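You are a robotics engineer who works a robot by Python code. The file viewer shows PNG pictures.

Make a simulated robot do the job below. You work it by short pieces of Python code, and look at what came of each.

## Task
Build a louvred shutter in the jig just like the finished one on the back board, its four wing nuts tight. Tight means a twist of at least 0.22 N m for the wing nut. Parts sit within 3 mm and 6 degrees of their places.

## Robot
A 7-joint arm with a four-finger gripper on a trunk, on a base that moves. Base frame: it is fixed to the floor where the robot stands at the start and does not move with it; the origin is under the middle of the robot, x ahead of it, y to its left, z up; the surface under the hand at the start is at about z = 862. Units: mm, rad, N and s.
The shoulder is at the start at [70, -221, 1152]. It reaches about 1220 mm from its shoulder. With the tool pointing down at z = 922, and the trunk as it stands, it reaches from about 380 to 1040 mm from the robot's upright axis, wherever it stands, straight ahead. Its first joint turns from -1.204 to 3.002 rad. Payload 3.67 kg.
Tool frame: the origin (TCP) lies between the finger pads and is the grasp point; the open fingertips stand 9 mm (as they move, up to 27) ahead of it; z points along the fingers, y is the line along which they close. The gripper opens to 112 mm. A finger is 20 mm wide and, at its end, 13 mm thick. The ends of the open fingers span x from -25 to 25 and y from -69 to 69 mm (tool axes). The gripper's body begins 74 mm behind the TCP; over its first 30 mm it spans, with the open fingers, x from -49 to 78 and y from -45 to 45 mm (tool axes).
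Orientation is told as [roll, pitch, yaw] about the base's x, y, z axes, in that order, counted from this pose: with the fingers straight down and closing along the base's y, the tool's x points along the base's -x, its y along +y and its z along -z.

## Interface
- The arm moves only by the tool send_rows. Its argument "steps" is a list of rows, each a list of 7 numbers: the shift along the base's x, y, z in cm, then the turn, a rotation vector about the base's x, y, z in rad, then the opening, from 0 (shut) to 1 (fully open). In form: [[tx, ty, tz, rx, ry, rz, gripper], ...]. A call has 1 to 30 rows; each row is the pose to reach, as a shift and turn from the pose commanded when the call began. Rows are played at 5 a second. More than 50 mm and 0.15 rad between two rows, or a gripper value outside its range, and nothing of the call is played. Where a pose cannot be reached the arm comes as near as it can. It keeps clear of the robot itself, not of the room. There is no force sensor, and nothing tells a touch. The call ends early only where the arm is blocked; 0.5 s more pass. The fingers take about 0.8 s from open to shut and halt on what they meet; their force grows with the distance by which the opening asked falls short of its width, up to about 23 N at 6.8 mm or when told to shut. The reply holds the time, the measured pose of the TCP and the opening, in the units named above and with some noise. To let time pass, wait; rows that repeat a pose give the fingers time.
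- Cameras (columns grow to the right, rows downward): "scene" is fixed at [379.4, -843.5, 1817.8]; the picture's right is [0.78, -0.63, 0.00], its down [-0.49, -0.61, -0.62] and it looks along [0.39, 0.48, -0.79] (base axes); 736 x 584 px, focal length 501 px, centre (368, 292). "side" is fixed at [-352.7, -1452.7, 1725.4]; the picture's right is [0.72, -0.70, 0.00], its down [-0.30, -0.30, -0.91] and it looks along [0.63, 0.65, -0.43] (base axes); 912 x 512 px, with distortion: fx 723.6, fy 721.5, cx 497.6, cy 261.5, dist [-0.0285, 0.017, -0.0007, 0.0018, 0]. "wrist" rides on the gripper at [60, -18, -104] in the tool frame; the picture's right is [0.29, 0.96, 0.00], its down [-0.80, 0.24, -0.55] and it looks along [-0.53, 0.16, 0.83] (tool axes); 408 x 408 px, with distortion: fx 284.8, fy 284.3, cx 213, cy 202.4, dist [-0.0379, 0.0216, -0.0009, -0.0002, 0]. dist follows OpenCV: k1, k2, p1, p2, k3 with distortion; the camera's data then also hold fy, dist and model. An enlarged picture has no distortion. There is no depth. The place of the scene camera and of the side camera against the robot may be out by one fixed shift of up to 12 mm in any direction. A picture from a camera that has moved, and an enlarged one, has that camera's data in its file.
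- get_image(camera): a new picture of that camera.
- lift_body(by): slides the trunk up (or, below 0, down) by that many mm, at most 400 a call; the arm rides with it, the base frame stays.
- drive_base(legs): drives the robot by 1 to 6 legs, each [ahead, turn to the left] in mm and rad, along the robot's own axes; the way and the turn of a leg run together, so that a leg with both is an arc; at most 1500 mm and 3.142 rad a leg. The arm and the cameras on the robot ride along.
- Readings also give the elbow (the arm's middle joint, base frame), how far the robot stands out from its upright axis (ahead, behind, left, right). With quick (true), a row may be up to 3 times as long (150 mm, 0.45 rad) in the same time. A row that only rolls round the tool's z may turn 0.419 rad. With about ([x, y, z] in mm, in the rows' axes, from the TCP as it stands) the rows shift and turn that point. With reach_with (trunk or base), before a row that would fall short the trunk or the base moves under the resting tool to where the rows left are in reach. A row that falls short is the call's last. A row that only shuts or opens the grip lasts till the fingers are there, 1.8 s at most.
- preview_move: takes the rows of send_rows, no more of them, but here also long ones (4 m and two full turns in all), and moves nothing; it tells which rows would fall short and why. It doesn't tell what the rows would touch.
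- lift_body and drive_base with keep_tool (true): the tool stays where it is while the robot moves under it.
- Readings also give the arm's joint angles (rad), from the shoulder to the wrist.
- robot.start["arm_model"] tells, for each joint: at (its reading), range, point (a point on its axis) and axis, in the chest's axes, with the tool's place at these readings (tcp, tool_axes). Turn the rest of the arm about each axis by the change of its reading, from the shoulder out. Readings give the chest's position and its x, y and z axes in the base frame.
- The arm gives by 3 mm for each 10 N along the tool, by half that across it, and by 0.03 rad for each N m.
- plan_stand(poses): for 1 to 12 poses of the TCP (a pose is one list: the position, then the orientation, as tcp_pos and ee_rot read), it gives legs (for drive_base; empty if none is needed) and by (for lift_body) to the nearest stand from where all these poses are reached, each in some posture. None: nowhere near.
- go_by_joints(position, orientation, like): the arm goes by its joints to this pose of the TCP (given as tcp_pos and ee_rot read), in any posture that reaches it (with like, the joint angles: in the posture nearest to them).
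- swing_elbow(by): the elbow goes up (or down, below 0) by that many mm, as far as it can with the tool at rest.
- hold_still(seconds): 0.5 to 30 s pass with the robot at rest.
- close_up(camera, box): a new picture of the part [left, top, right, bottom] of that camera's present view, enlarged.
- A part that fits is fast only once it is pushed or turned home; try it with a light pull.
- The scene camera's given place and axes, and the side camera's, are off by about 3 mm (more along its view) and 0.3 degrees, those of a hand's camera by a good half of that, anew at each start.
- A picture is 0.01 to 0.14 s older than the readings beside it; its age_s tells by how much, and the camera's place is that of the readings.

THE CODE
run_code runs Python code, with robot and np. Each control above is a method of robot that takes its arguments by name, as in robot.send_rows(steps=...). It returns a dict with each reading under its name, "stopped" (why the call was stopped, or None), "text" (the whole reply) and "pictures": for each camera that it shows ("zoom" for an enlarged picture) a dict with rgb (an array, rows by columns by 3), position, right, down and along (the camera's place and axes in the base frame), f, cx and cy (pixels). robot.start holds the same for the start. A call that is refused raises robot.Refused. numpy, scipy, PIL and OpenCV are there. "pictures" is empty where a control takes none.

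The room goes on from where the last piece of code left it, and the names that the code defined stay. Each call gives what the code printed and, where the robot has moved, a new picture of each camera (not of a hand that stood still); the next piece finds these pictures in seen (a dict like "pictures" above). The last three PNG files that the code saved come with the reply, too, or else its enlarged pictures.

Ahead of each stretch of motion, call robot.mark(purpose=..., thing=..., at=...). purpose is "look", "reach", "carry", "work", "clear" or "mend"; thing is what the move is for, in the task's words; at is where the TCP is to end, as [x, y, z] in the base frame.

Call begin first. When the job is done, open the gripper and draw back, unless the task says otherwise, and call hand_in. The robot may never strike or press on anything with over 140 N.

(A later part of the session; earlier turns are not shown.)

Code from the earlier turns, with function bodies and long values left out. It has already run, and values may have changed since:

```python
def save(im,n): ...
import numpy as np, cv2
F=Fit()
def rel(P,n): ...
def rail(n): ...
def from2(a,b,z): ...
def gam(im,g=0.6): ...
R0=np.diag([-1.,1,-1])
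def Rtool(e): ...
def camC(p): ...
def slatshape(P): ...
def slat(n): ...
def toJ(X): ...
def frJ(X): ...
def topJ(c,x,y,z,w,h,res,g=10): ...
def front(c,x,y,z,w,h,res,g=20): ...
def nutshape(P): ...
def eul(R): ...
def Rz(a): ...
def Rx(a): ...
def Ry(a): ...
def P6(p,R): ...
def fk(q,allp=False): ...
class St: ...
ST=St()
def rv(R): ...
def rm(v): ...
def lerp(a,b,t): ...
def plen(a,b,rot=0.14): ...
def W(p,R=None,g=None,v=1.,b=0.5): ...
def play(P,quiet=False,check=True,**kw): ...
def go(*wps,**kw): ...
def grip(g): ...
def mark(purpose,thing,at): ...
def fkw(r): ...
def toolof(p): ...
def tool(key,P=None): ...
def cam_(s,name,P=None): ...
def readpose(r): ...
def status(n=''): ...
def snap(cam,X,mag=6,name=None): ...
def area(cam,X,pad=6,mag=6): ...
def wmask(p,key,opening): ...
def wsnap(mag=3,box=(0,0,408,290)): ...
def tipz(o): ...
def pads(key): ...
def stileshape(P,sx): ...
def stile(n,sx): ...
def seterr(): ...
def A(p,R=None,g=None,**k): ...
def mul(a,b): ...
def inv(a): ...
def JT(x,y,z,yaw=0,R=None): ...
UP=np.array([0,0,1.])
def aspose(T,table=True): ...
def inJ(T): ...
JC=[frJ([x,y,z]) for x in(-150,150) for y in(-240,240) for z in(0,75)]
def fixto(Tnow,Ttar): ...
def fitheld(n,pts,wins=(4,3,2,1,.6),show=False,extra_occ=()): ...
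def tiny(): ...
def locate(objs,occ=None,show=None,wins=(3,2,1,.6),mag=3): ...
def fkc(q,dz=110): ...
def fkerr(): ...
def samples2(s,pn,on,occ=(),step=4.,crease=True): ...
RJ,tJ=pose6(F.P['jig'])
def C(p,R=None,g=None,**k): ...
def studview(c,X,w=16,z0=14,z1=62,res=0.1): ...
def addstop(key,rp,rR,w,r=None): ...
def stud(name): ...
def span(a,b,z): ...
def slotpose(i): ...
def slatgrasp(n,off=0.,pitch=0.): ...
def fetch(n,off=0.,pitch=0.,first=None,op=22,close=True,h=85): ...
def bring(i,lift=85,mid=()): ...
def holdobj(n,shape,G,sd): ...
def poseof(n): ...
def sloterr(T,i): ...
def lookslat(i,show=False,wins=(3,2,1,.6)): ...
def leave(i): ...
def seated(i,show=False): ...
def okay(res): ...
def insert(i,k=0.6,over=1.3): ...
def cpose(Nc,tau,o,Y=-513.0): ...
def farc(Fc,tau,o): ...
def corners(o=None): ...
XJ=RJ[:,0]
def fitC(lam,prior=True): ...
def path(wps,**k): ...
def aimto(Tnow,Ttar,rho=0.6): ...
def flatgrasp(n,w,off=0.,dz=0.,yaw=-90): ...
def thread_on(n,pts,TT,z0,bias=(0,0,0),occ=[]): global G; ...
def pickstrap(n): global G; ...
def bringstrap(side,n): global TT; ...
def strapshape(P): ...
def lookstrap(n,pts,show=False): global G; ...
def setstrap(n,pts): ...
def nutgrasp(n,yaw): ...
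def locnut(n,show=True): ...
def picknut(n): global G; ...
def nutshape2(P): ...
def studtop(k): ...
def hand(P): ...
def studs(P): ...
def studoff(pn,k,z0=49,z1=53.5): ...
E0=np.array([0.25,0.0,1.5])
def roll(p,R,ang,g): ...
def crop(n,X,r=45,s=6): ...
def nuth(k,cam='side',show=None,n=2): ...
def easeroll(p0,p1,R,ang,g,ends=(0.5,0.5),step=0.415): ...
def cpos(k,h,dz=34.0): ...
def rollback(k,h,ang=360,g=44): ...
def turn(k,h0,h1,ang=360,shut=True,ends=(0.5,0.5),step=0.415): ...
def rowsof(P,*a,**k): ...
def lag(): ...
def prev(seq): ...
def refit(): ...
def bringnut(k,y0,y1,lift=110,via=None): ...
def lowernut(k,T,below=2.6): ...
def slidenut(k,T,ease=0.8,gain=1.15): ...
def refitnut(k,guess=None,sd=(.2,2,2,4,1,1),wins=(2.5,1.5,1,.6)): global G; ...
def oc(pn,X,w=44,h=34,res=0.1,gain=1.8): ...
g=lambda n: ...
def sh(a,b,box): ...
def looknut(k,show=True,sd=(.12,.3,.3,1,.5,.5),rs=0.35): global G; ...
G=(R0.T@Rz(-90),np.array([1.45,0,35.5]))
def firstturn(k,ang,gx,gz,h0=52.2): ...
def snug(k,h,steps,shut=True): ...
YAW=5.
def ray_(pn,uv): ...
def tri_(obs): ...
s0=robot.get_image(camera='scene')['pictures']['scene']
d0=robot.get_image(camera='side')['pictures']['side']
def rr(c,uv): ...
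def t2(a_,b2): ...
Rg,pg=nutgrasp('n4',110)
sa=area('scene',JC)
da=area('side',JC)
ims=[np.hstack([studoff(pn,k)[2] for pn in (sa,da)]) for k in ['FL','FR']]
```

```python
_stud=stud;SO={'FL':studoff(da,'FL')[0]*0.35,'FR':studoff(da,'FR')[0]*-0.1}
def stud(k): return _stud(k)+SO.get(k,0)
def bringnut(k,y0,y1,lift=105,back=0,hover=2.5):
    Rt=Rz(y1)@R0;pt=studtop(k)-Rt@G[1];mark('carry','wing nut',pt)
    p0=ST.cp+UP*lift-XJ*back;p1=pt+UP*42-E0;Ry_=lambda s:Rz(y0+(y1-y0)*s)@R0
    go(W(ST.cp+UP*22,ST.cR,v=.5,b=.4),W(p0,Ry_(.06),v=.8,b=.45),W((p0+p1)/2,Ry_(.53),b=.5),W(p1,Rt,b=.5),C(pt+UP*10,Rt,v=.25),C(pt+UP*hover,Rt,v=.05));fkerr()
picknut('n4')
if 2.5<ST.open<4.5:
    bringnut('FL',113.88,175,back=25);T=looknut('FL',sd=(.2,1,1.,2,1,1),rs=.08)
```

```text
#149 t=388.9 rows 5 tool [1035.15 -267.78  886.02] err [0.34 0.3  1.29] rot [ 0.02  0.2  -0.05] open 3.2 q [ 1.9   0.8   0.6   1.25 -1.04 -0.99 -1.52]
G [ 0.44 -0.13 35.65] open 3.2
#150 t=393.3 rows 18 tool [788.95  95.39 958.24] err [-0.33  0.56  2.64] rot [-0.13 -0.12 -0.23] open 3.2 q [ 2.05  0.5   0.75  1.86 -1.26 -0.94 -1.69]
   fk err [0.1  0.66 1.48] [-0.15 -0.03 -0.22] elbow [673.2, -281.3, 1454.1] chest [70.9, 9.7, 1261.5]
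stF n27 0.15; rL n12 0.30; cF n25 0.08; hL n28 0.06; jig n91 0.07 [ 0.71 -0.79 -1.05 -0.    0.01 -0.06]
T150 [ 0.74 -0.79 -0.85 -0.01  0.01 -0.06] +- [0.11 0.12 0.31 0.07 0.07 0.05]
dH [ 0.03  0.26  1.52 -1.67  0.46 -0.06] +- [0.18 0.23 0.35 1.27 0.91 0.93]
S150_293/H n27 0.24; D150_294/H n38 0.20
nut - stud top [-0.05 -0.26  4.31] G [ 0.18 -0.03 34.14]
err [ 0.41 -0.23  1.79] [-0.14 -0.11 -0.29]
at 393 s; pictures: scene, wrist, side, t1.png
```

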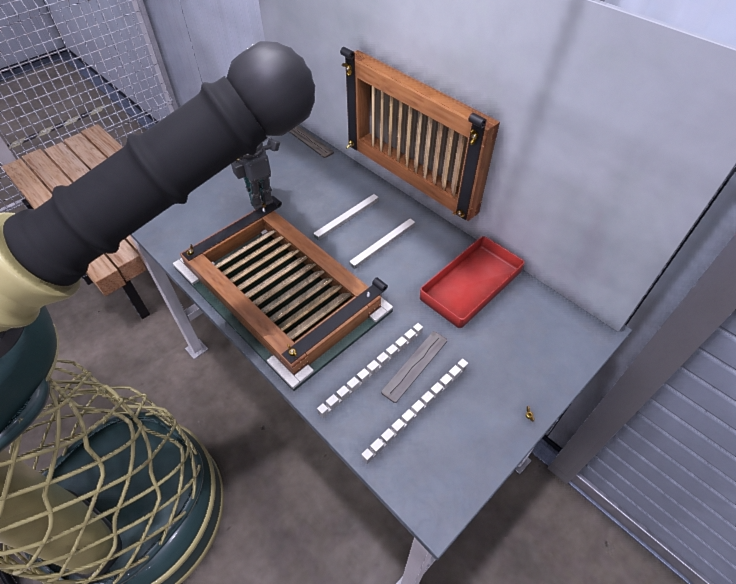

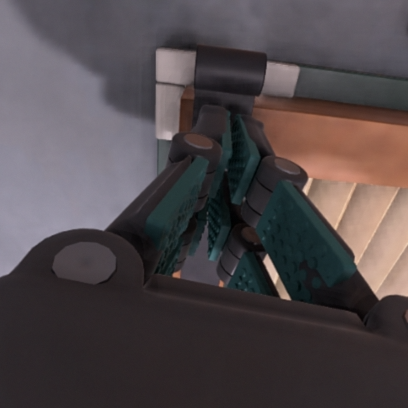

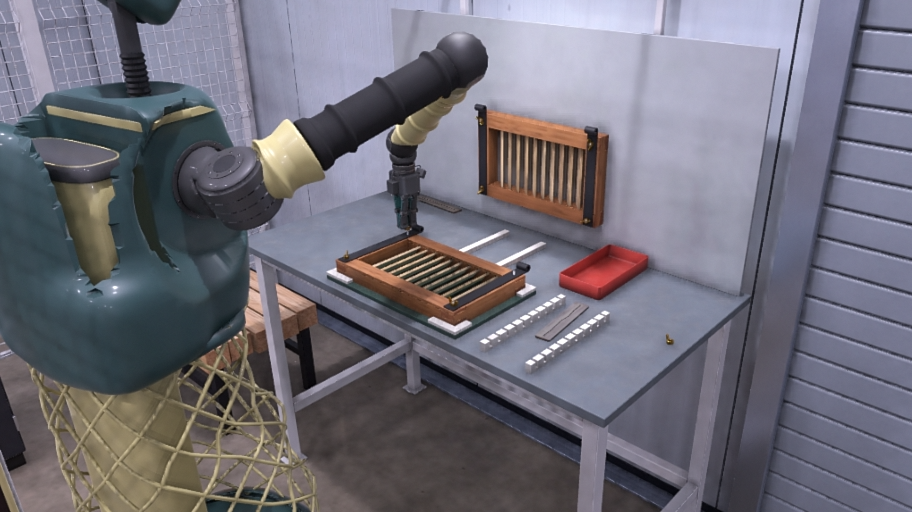

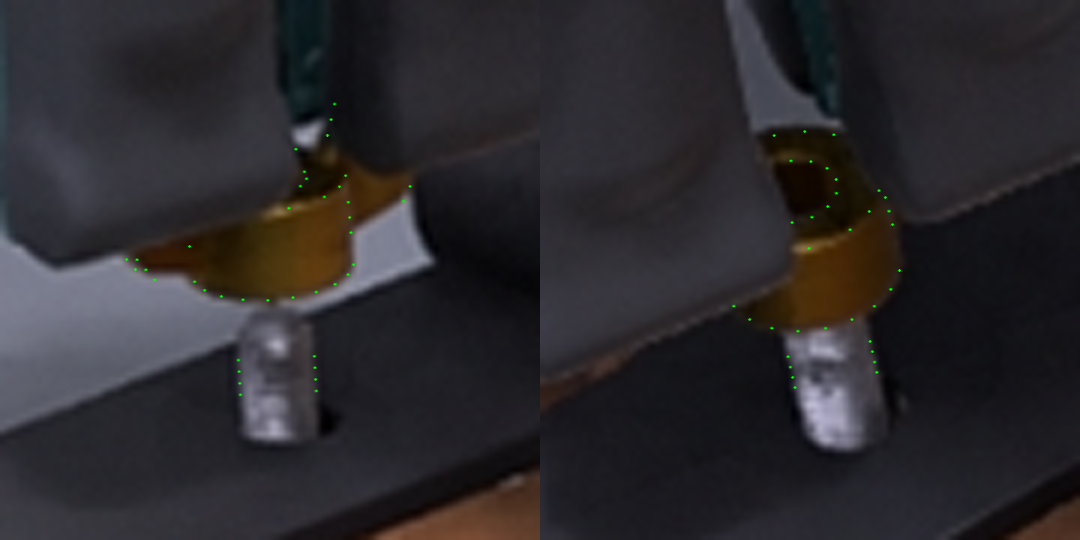

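```python
def lowernut(k,T,below=1.6):
    d=studtop(k)-T[1];p=ST.cp+d-UP*below;mark('carry','wing nut',p)
    p0=ST.cp.copy();dxy=np.array([d[0],d[1],0]);dz=(p-p0)[2]
    play([(p0+dxy*min(1,2.5*s)+UP*dz*s,ST.cR,0) for s in (.3,.6,.8,.93,1)]);fkerr()
lowernut('FL',T);G=(G[0],np.array([G[1][0],0,35.2]));T=looknut('FL',sd=(.15,.5,1.,1,1,1),rs=.08)
```

```text
#151 t=394.6 rows 5 tool [788.19  95.14 951.  ] err [-1.12  0.05  1.31] rot [-0.14 -0.09 -0.22] open 3.2 q [ 2.04  0.51  0.75  1.86 -1.27 -0.94 -1.68]
   fk err [-0.95  0.15  2.32] [-0.23  0.03 -0.21] elbow [676.8, -284.3, 1452.2] chest [69.8, 10.4, 1262.3]
stF n25 0.21; rL n13 0.22; cF n14 0.18; hL n4 0.08; jig n74 0.05 [ 0.93 -1.04 -0.9   0.02 -0.    0.09]
T151 [ 1.02 -1.05 -0.56  0.02  0.02  0.09] +- [0.14 0.12 0.35 0.07 0.08 0.07]
dH [ 0.   -0.74  1.45 -0.07  0.27  0.  ] +- [0.14 0.2  0.38 0.87 0.91 0.95]
S151_297/H n27 0.17; D151_298/H n34 0.22
nut - stud top [ 0.08 -0.85 -2.22] G [ 0.87 -0.01 33.73]
err [-0.1  -1.01  0.76] [-0.12 -0.08 -0.13]
at 395 s; pictures: scene, wrist, side, t1.png
```

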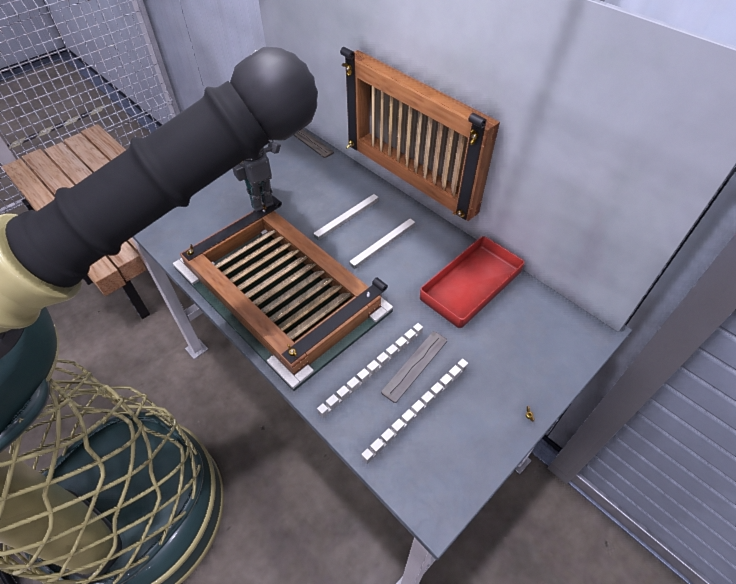

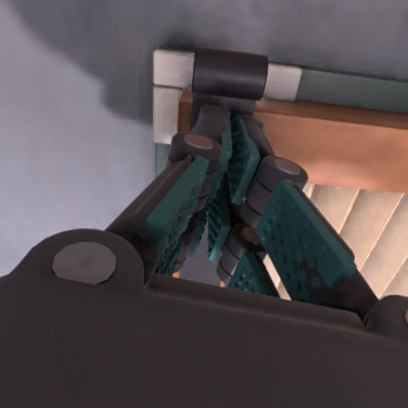

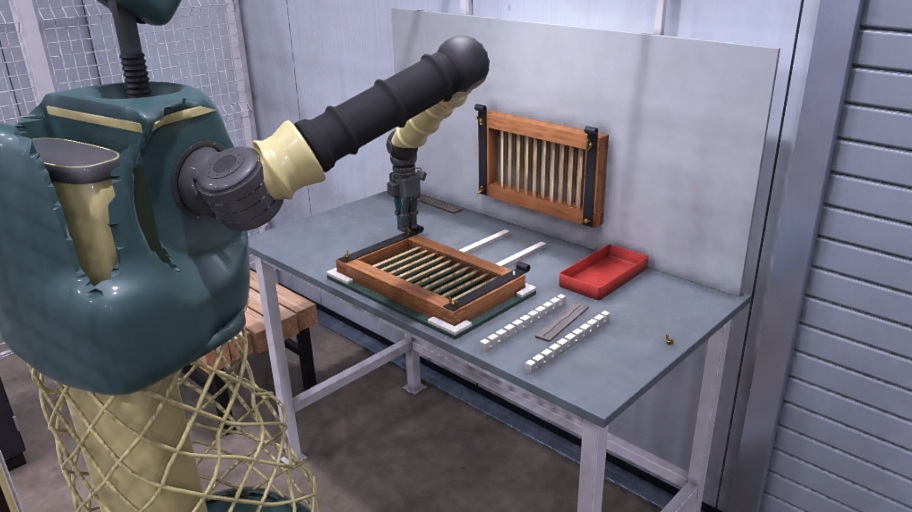

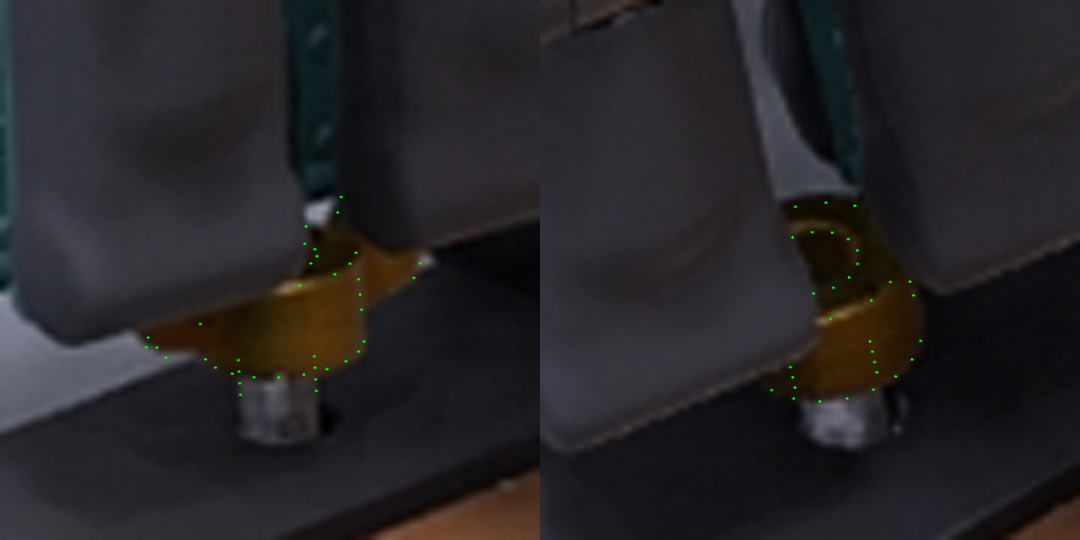

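```python
print(ST.r['text'].split('\n')[6]);print(nuth('FL'))
firstturn('FL',295,0.5,34.3);h=nuth('FL',show='t1.png');print(ST.r['text'])
```

```text
joints allow a turn about the tool's z of: [5.934, -1.222]
FL nut underside z 53.97  off 0.30  score 1.45 [54.   53.95]
53.97499999999949
#152 t=398.2 rows 16 tool [788.34  94.58 949.8 ] err [-1.12  0.22  3.17] rot [ 0.26  0.11 -0.13] open 3.2 q [ 2.32 -0.17  0.05  1.86  0.19 -0.46  2.37]
   fk err [-0.5   1.46  3.17] [ 0.29  0.04 -0.11] elbow [556.1, 19.2, 1582.4] chest [69.3, 10.4, 1261.9]
FL nut underside z 51.60  off -0.15  score 0.68 [51.6 51.6]
time_s: 398.2
tcp_pos: [788.5, 94.4, 949.8]
ee_rot: [-0.004, 0.004, -2.096]
opening: 3.2
joint angles: [2.323, -0.175, 0.052, 1.857, 0.194, -0.461, 2.372]
elbow: [556.1, 19.2, 1582.4]
joints allow a turn about the tool's z of: [0.698, -6.283]
trunk travel left (down, up): [-710.0, 130.0]
robot x, y, heading: [71.2, 5.1, 0.286]
stands out: [769.0, 280.0, 300.0, 300.0]
chest position: [69.3, 10.4, 1261.9]
chest axes: [[0.9594, 0.2821, 0.0001], [-0.2821, 0.9594, 0.0002], [0.0, -0.0002, 1.0]]
at 398 s; pictures: scene, wrist, side, t1.png
```

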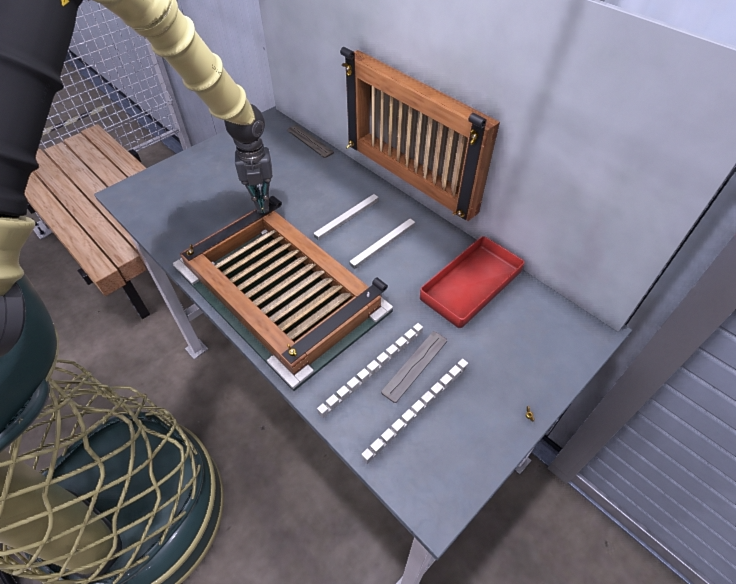

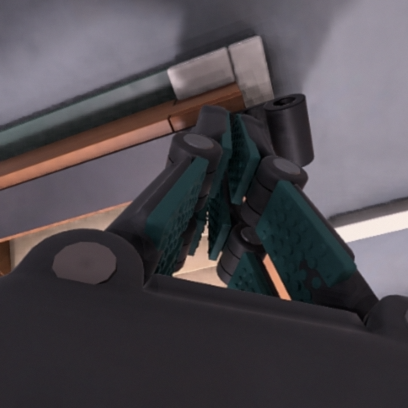

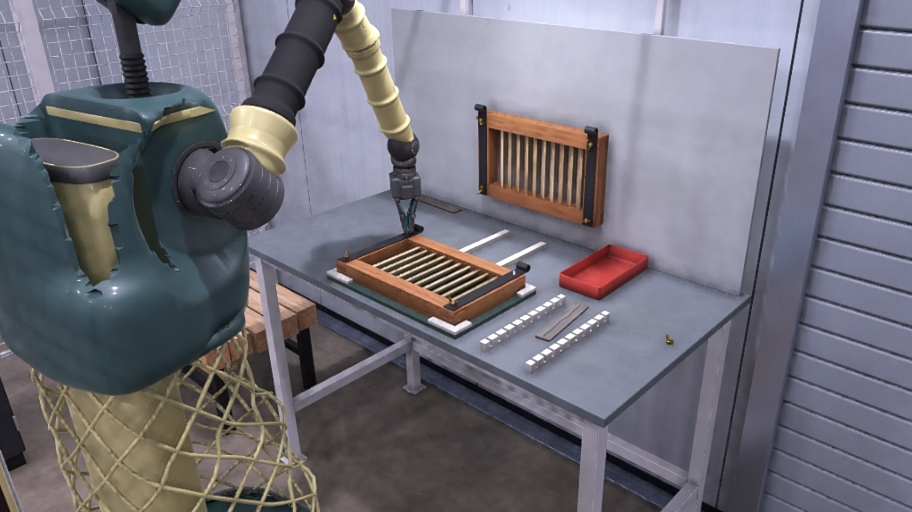

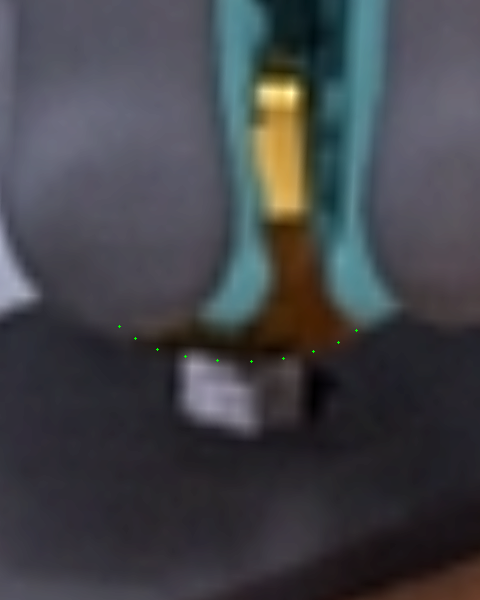

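```python
_cpos=cpos
def cpos(k,h,dz=34.4):
    p=_cpos(k,h,dz)
    if k[0]=='F': p[2]=max(p[2],tJ[2]+82.9)
    return p
def hopback(k,h,ang=360,g=12):
    p=cpos(k,h);top=p.copy();top[2]=tJ[2]+h+44.0;R=ST.cR;mark('work','wing nut',p)
    P=[(ST.cp,R,g),(top-UP*1,Rz(3)@R,g)]+easeroll(top,top,Rz(3)@R,ang-8,g)+[(top-UP*3.5,Rz(ang)@R,g),(p,Rz(ang)@R,g)]
    play(P)
h=52.0
hopback('FL',h);wn=wsnap(3);save(F.pics[wn]['rgb'],'t2.png');fkerr()
```

```text
#153 t=403.0 rows 20 tool [789.83  93.84 951.26] err [ 0.12 -0.95  2.41] rot [ 0.03 -0.12  0.02] open 12.0 q [ 1.97  0.57  0.87  1.86 -1.35 -1.03 -2.79]
   fk err [-0.22  0.6   2.32] [ 0.15 -0.04  0.07] elbow [681.5, -308.0, 1410.4] chest [70.2, 9.8, 1260.8]
at 403 s; pictures: scene, wrist, side, t2.png
```

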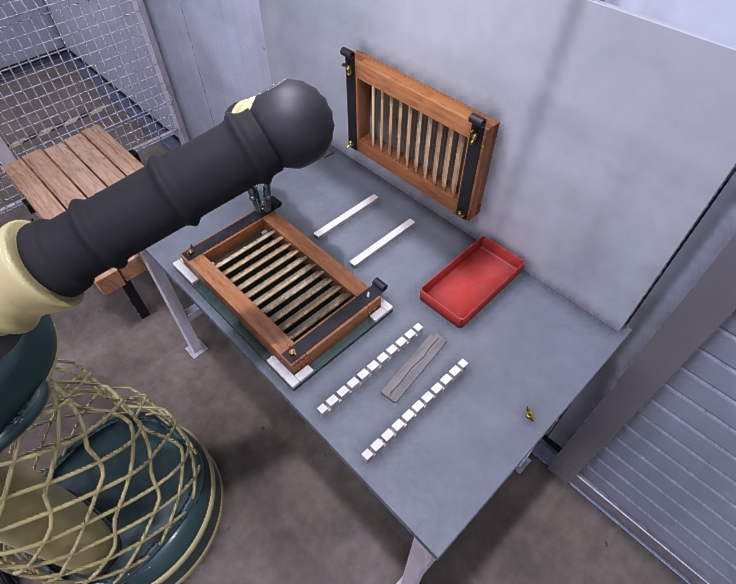

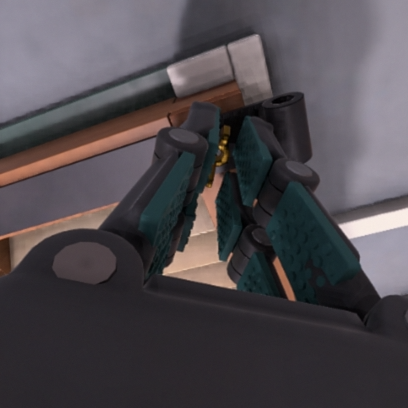

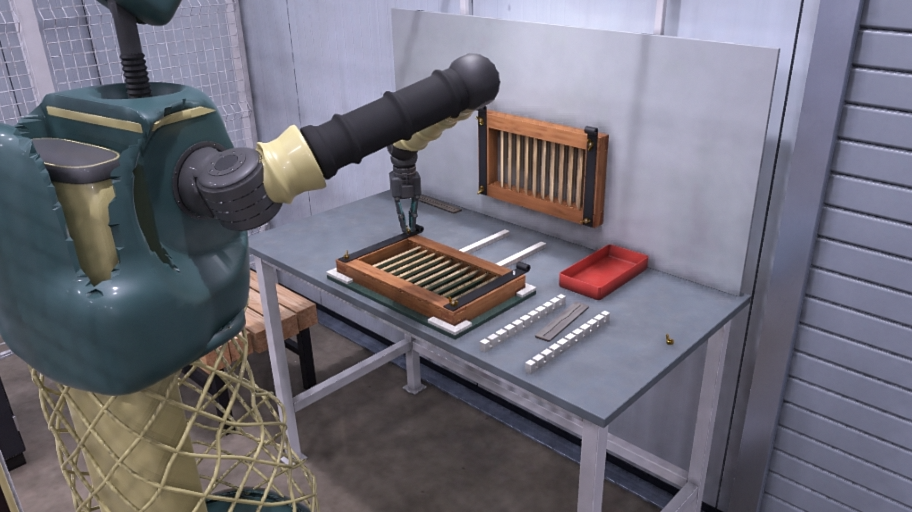

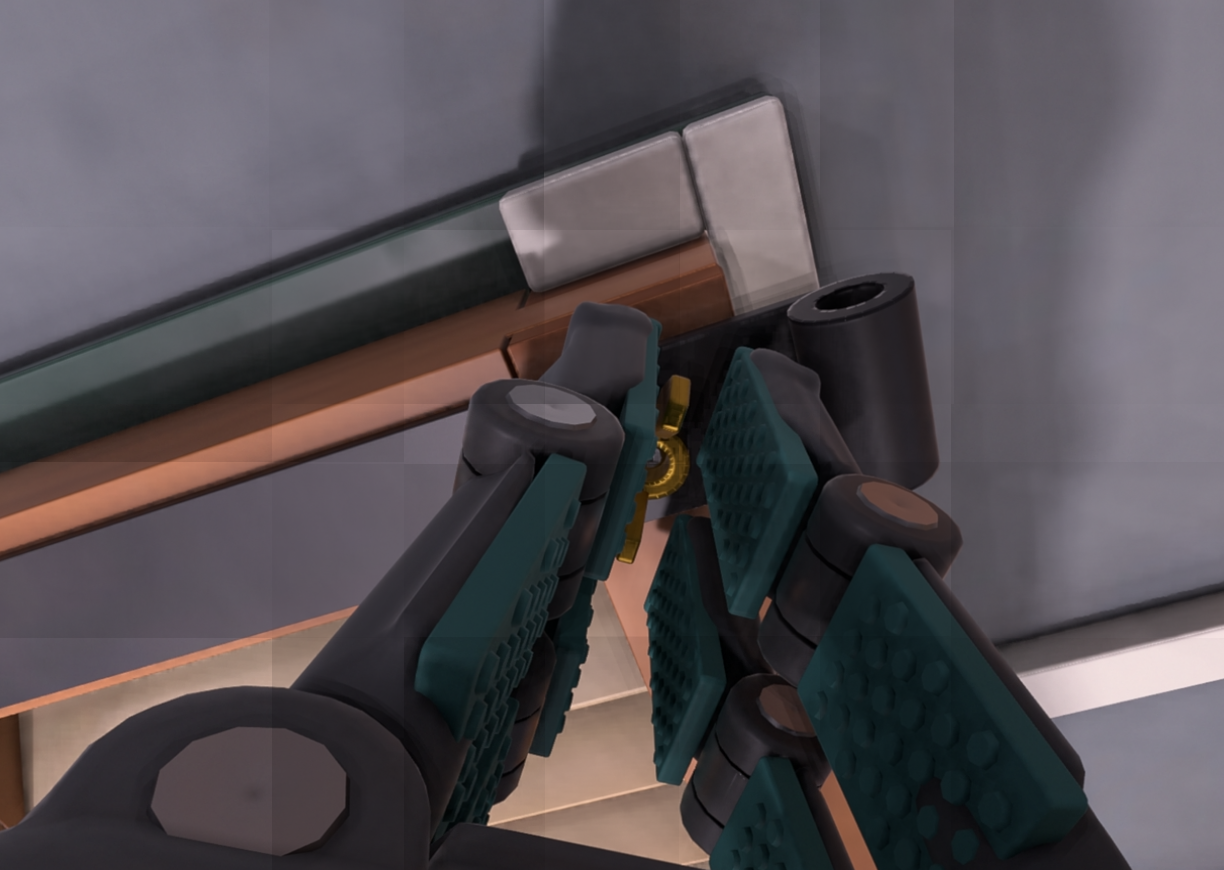

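```python
print(nuth('FL',show='t3.png'))
h=51.7
turn('FL',h,h-1);h-=1;hm=nuth('FL',show='t1.png')
if ST.open<4.2:
    hopback('FL',h);hm=nuth('FL');turn('FL',h,h-1);h-=1;hm=nuth('FL',show='t2.png')
```

```text
FL nut underside z 51.80  off 0.10  score 1.04 [51.8 51.8]
51.79999999999961
#154 t=407.2 rows 18 tool [788.55  95.38 950.55] err [-1.16  0.59  3.  ] rot [ 0.17 -0.1  -0.21] open 2.9 q [ 2.32 -0.15  0.07  1.86  0.12 -0.46  2.44]
FL nut underside z 50.80  off -0.10  score 0.95 [50.8 50.8]
#155 t=411.8 rows 20 tool [789.86  94.55 948.07] err [ 0.14 -0.25  0.52] rot [ 0.03 -0.11 -0.05] open 12.1 q [ 1.96  0.57  0.87  1.86 -1.36 -1.03 -2.79]
FL nut underside z 57.80  off 1.50  score 0.43 [57.95 57.65]
#156 t=416.1 rows 18 tool [788.14  94.27 947.09] err [-1.57 -0.52  0.54] rot [ 0.07 -0.27 -0.42] open 3.2 q [ 2.32 -0.12  0.1   1.86  0.02 -0.45  2.53]
FL nut underside z 49.45  off -0.50  score 0.35 [49.45 49.45]
at 416 s; pictures: scene, wrist, side, t3.png, t1.png, t2.png
```

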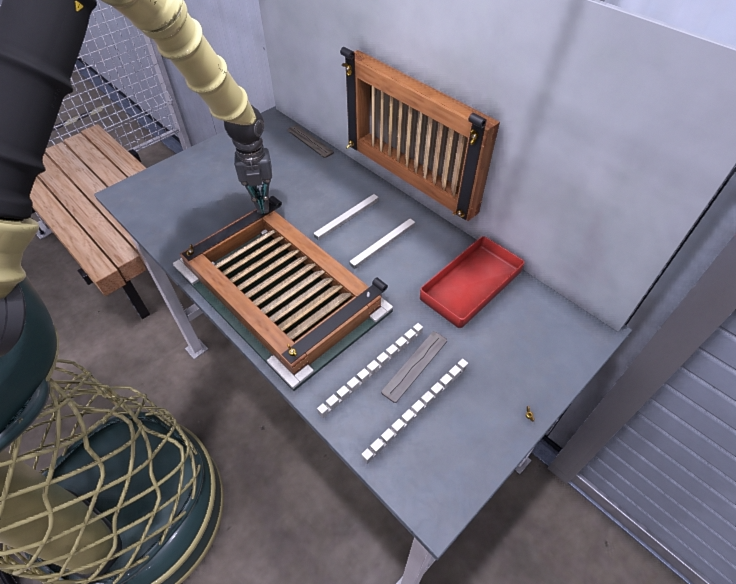

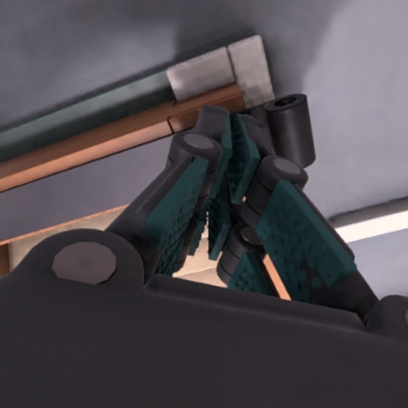

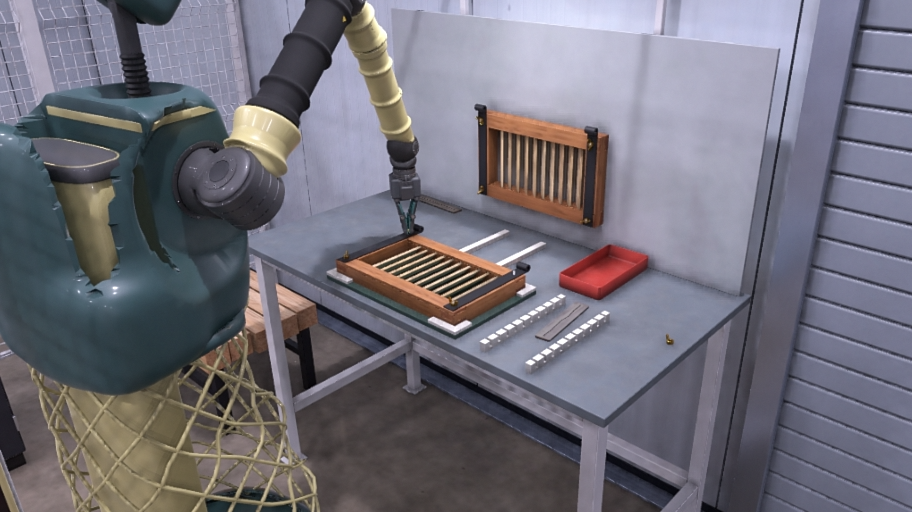

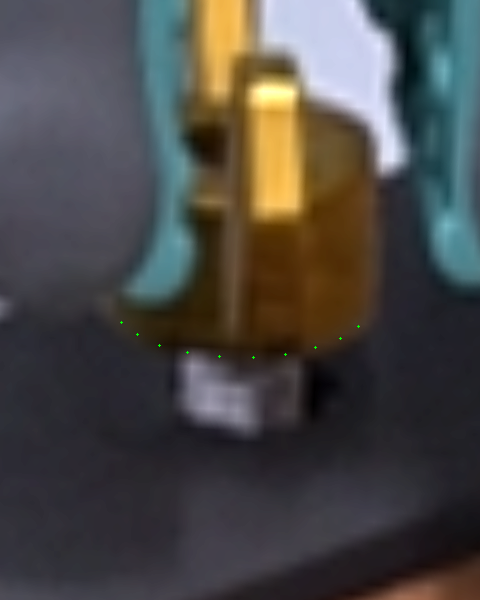

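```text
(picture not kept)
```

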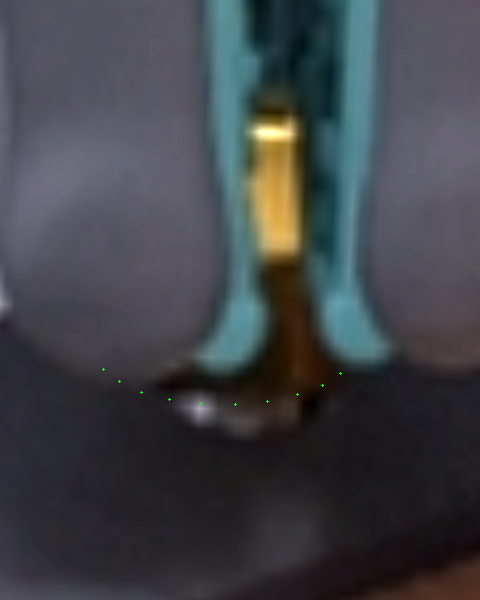

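```python
h=49.8
for i in range(2):
    hopback('FL',h);turn('FL',h,h-1);h-=1;hm=nuth('FL',show='t%d.png'%(i+1))
    if ST.open>4.2 or ST.r['stopped']: break
print(lag(),ST.r['text'].split('\n')[6])
```

```text
#157 t=421.1 rows 20 tool [789.42  95.74 948.19] err [-0.3   0.95  1.55] rot [-0.16 -0.04  0.07] open 12.3 q [ 1.94  0.58  0.89  1.85 -1.37 -1.05 -2.79]
#158 t=425.3 rows 18 tool [788.56  94.69 946.86] err [-1.15 -0.1   1.22] rot [ 0.23  0.19 -0.07] open 3.1 q [ 2.31 -0.09  0.13  1.85 -0.07 -0.45  2.59]
FL nut underside z 48.60  off -0.25  score 0.48 [48.6 48.6]
#159 t=429.9 rows 20 tool [790.08  95.06 947.24] err [0.36 0.26 1.59] rot [-0.11 -0.16  0.22] open 12.2 q [ 1.93  0.58  0.9   1.85 -1.38 -1.05 -2.78]
#160 t=434.1 rows 18 tool [788.76  95.23 946.47] err [-0.95  0.43  1.12] rot [ 0.1  -0.23 -0.15] open 3.4 q [ 2.31 -0.06  0.15  1.86 -0.15 -0.45  2.66]
FL nut underside z 47.70  off 0.05  score 0.53 [47.7 47.7]
-0.20680293963661872 joints allow a turn about the tool's z of: [0.873, -6.283]
at 434 s; pictures: scene, wrist, side, t1.png, t2.png
```

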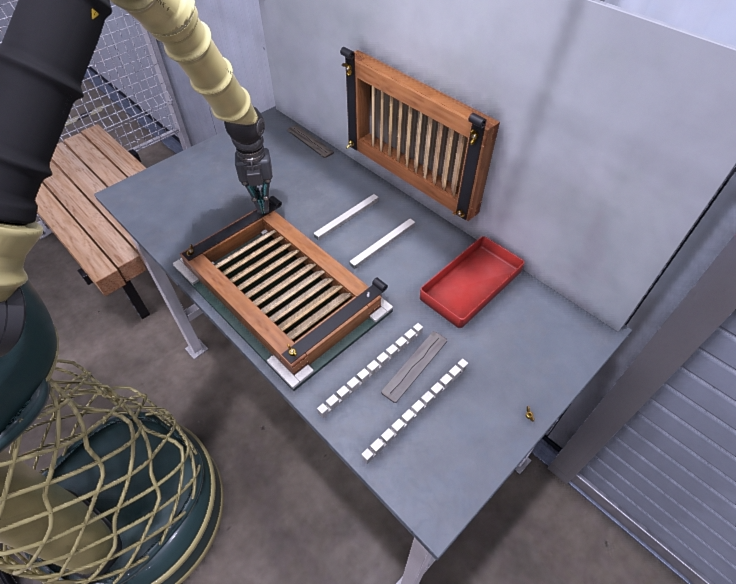

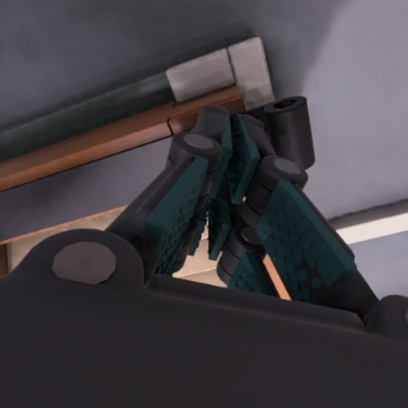

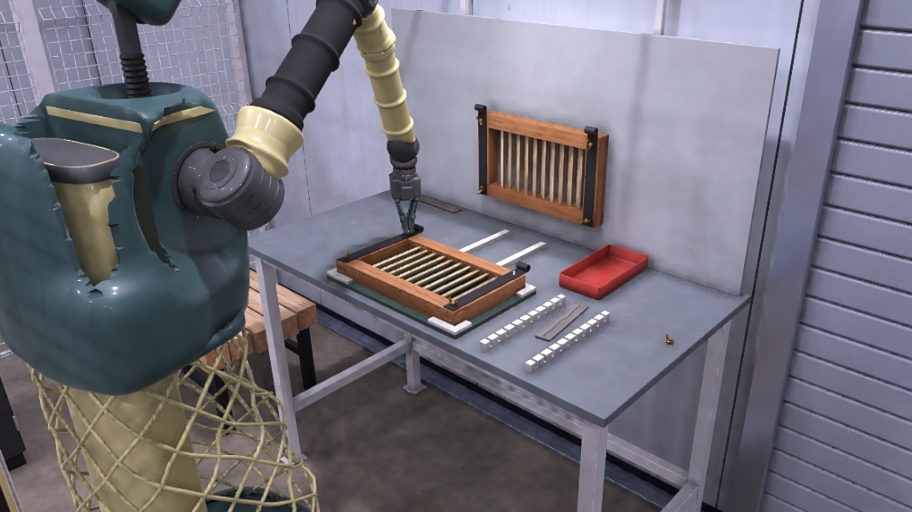

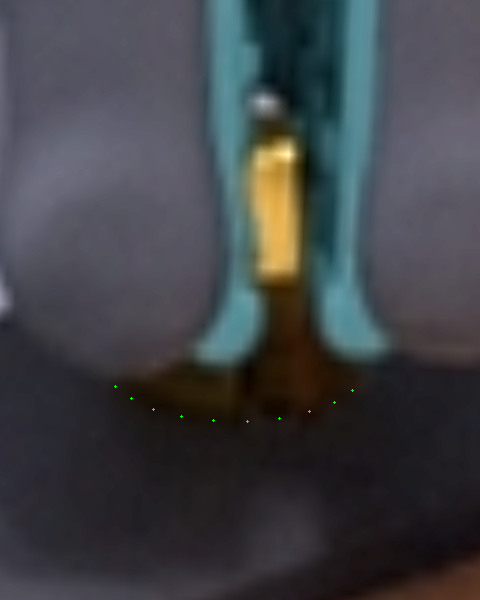

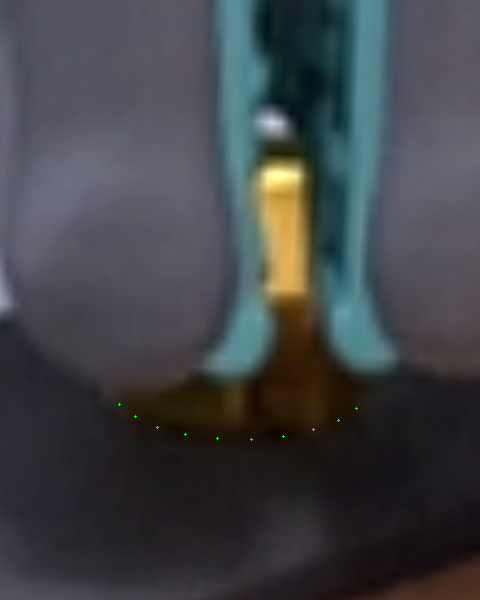

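```python
hopback('FL',h);h=snug('FL',h,[150]+[30]*8)
wn=wsnap(3);save(F.pics[wn]['rgb'],'t2.png')
```

```text
#161 t=438.8 rows 20 tool [789.37  95.8  947.21] err [-0.34  1.    1.86] rot [-0.01 -0.06  0.04] open 12.1 q [ 1.93  0.59  0.91  1.85 -1.39 -1.06 -2.78]
#162 t=441.3 rows 8 tool [790.01  94.46 946.66] err [ 0.29 -0.33  1.32] rot [0.09 0.2  0.4 ] open 3.6 q [ 2.07  0.46  0.69  1.85 -1.22 -0.87 -0.23]
#163 t=442.1 rows 2 tool [790.02  94.37 946.93] err [ 0.31 -0.42  1.58] rot [ 0.21 -0.02  0.54] open 3.6 q [ 2.11  0.42  0.63  1.86 -1.17 -0.82  0.26]
#164 t=442.9 rows 2 tool [789.85  94.23 946.64] err [ 0.13 -0.56  1.29] rot [0.12 0.28 0.44] open 3.6 q [ 2.15  0.37  0.56  1.85 -1.09 -0.76  0.74]
#165 t=443.7 rows 2 tool [790.14  94.57 946.66] err [ 0.43 -0.22  1.31] rot [-0.17  0.04  0.73] open 3.6 q [ 2.19  0.29  0.47  1.85 -0.98 -0.68  1.19]
#166 t=444.5 rows 2 tool [790.2   94.43 947.23] err [ 0.49 -0.36  1.89] rot [-0.05 -0.16  1.35] open 13.3 q [ 2.23  0.22  0.4   1.86 -0.85 -0.62  1.62]
[(150, 3.6, 0.41), (180, 3.6, 0.5), (210, 3.6, 0.42), (240, 3.6, 0.74), (270, 13.3, 1.41)]
at 445 s; pictures: scene, wrist, side, t2.png
```

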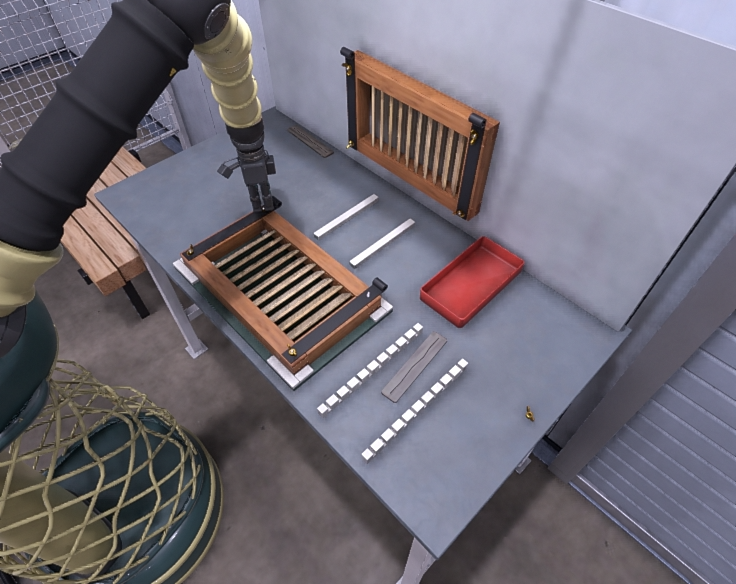

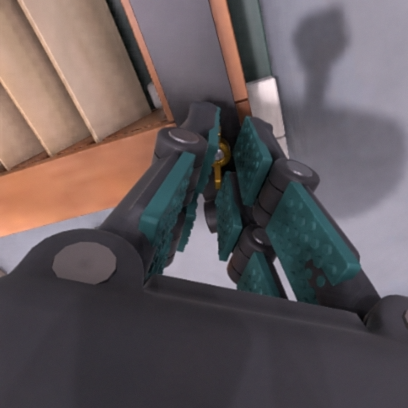

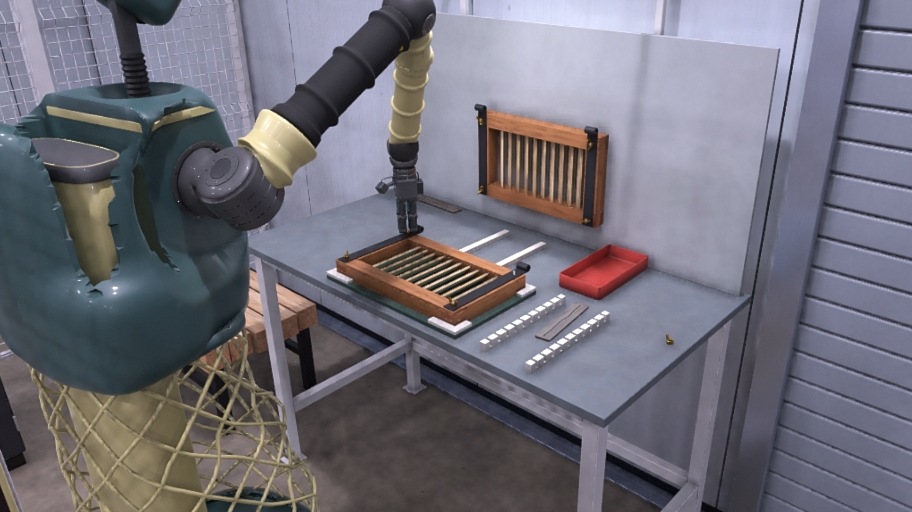

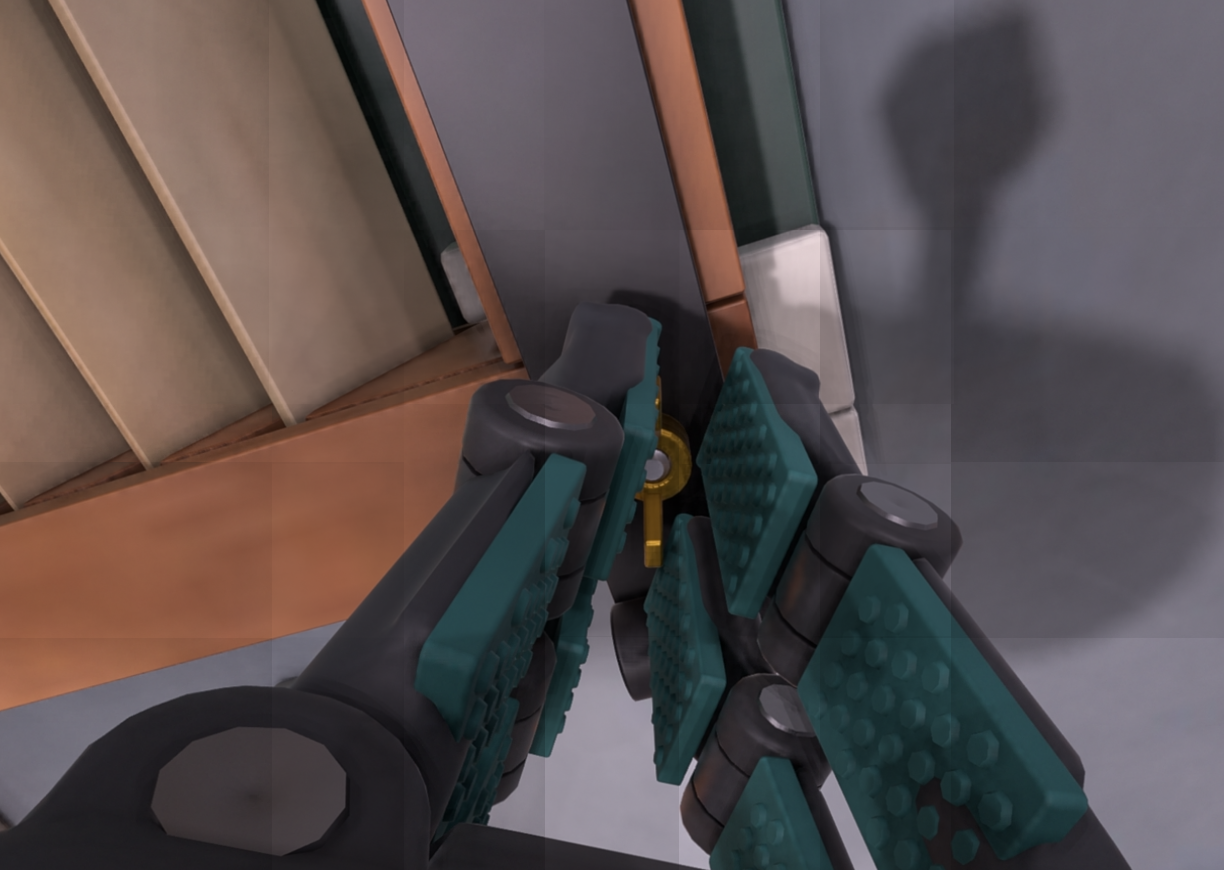

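```python
Rg,pg=nutgrasp('n3',60);print(pg,np.degrees(rv(Rg@R0.T)))
mark('clear','wing nut',ST.cp+UP*12)
R_=Rz(8)@ST.cR;p_=ST.cp.copy()
P0=[(p_+UP*2,R_,16.5),(p_+UP*12,R_,16.5)]
P1=path([W(p_+UP*60,R_,22,v=.6,b=.5),C(pg+UP*120,Rg,22,b=.5),C(pg+UP*24,Rg,v=.45),C(pg+UP*12,Rg,v=.07)],start=(p_+UP*12,R_,16.5))
print(len(P1),[ (np.round(p-p_,1),g_) for p,_,g_ in P1[:4]])
mark('reach','wing nut',pg)
play(P0+P1)
locnut('n3')
```

```text
[ 909.64 -712.13  885.7 ] [ 0.   0.  61.1]
27 [(array([ 0. ,  0. , 20.3]), 16.5), (array([ 0.1, -0.6, 43.2]), 16.5), (array([  4.4, -29.6,  60. ]), np.float64(22.0)), (array([ 11.1, -74.9,  59.9]), np.float64(22.0))]
#167 t=450.8 rows 29 tool [ 911.17 -711.45  900.23] err [1.77 0.68 4.03] rot [0.21 0.16 0.29] open 21.9 q [ 2.42  1.28  0.14  1.23 -1.16 -1.09 -1.09]
T167 [ 0.55  0.19  0.01  0.   -0.   -0.01] +- [0.09 0.24 0.54 0.06 0.06 0.06]
W167_319/n3 n100 0.10
err [2.32 0.87 4.04] [0.21 0.15 0.28]
at 451 s; pictures: scene, wrist, side, t1.png
```

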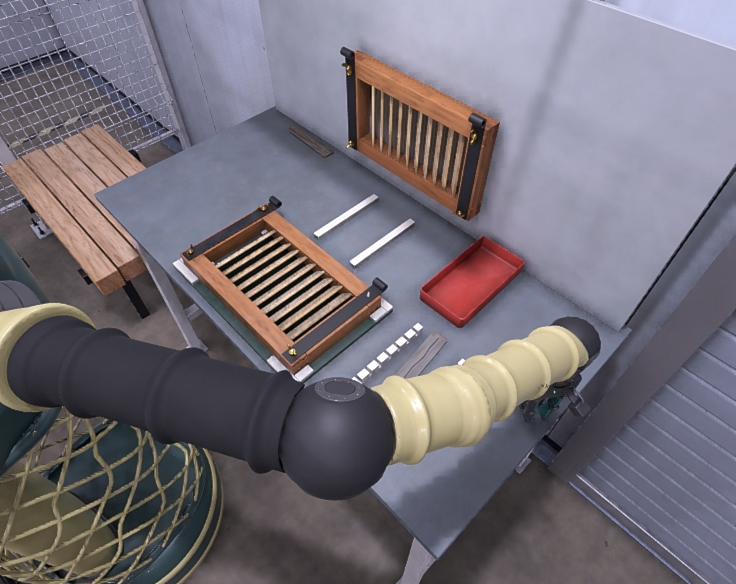

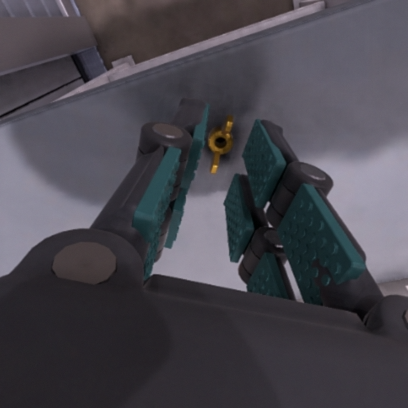

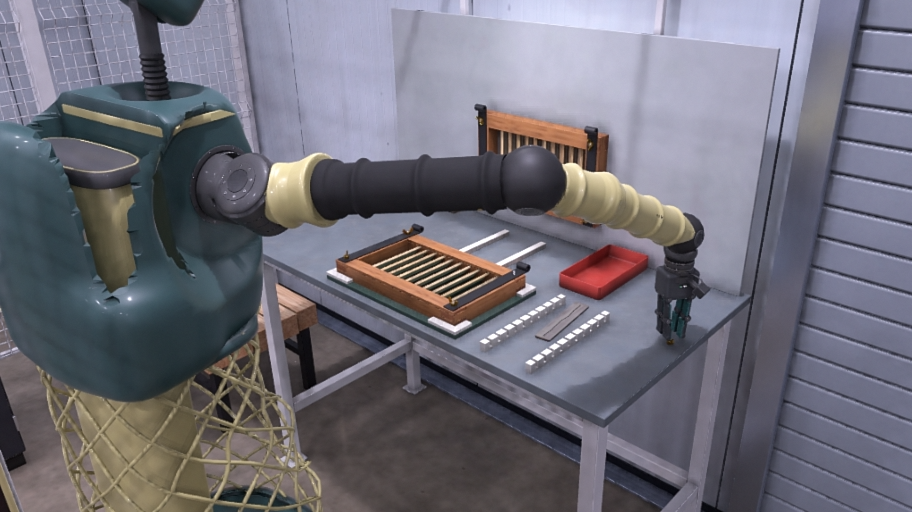

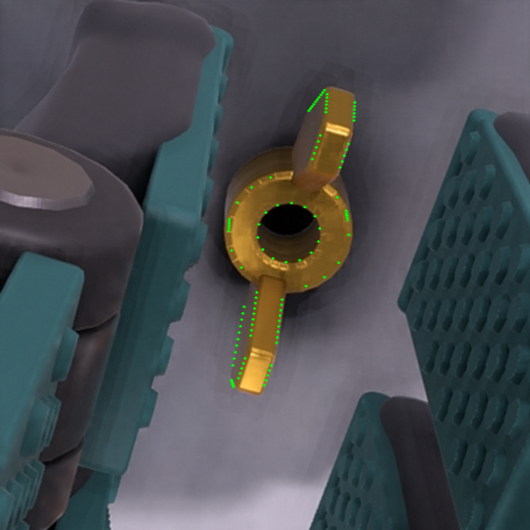

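```python
sa=snap('scene',studtop('FR'));da=snap('side',studtop('FR'))
print([round(studoff(pn,'FR')[1],2) for pn in (sa,da)])
e=E0+0.45*(ST.ep-E0)
play(path([W(pg-e,Rg,v=.08)]));dz=ST.p[2]-pg[2];print('dz',dz,ST.p-pg)
pp=ST.cp-UP*np.clip(dz,-2,2)*(abs(dz)>1.2)
play(([(pp,Rg,22)] if abs(dz)>1.2 else [])+[(pp,Rg,0)])
G=mul(inv(tool(ST.key)),rel(F.P,'n3'));print('G',G[1],'open',ST.open);G=(R0.T@Rz(-90),np.array([G[1][0],0,G[1][2]]))
if 2.5<ST.open<4.5:
    bringnut('FR',61.1,150,lift=110);T=looknut('FR',sd=(.2,1,1.2,2,1,1),rs=.08)
```

```text
[np.float64(0.15), np.float64(0.4)]
#168 t=452.6 rows 5 tool [ 909.37 -713.87  885.15] err [ 0.9  -1.35  2.09] rot [0.32 0.35 0.1 ] open 21.9 q [ 2.36  1.27  0.16  1.21 -1.12 -1.07 -1.11]
dz -0.5560152180233899 [-0.28 -1.74 -0.56]
#169 t=453.7 rows 1 tool [ 907.9  -713.67  884.46] err [-0.56 -1.15  1.4 ] rot [0.43 0.28 0.24] open 3.1 q [ 2.36  1.27  0.16  1.2  -1.12 -1.06 -1.12]
G [-2.05 -1.06 34.1 ] open 3.1
#170 t=458.2 rows 20 tool [ 824.67 -299.94  958.39] err [-0.74  0.52  4.35] rot [ 0.12 -0.18 -0.25] open 3.1 q [ 2.42  1.11  0.3   1.9  -1.36 -1.02 -1.82]
   fk err [-0.82  0.27  3.64] [ 0.09 -0.1  -0.23] elbow [511.0, -571.2, 1417.7] chest [69.5, 9.8, 1262.5]
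stF n18 0.20; rR n6 0.19; cF n3 0.02; hR n4 0.23; jig n70 0.13 [-0.34 -0.07 -1.02 -0.02 -0.   -0.09]
T170 [-0.37 -0.07 -1.03 -0.02 -0.01 -0.09] +- [0.16 0.14 0.46 0.08 0.08 0.06]
dH [-0.02  0.64  0.08  0.53 -0.04 -0.  ] +- [0.19 0.3  0.53 1.37 0.94 0.96]
S170_325/H n26 0.45; D170_326/H n35 0.33
nut - stud top [-1.73  0.98  4.4 ] G [-2.69  0.02 34.02]
err [-1.11  0.45  3.32] [ 0.1  -0.19 -0.34]
at 458 s; pictures: scene, wrist, side, t1.png
```

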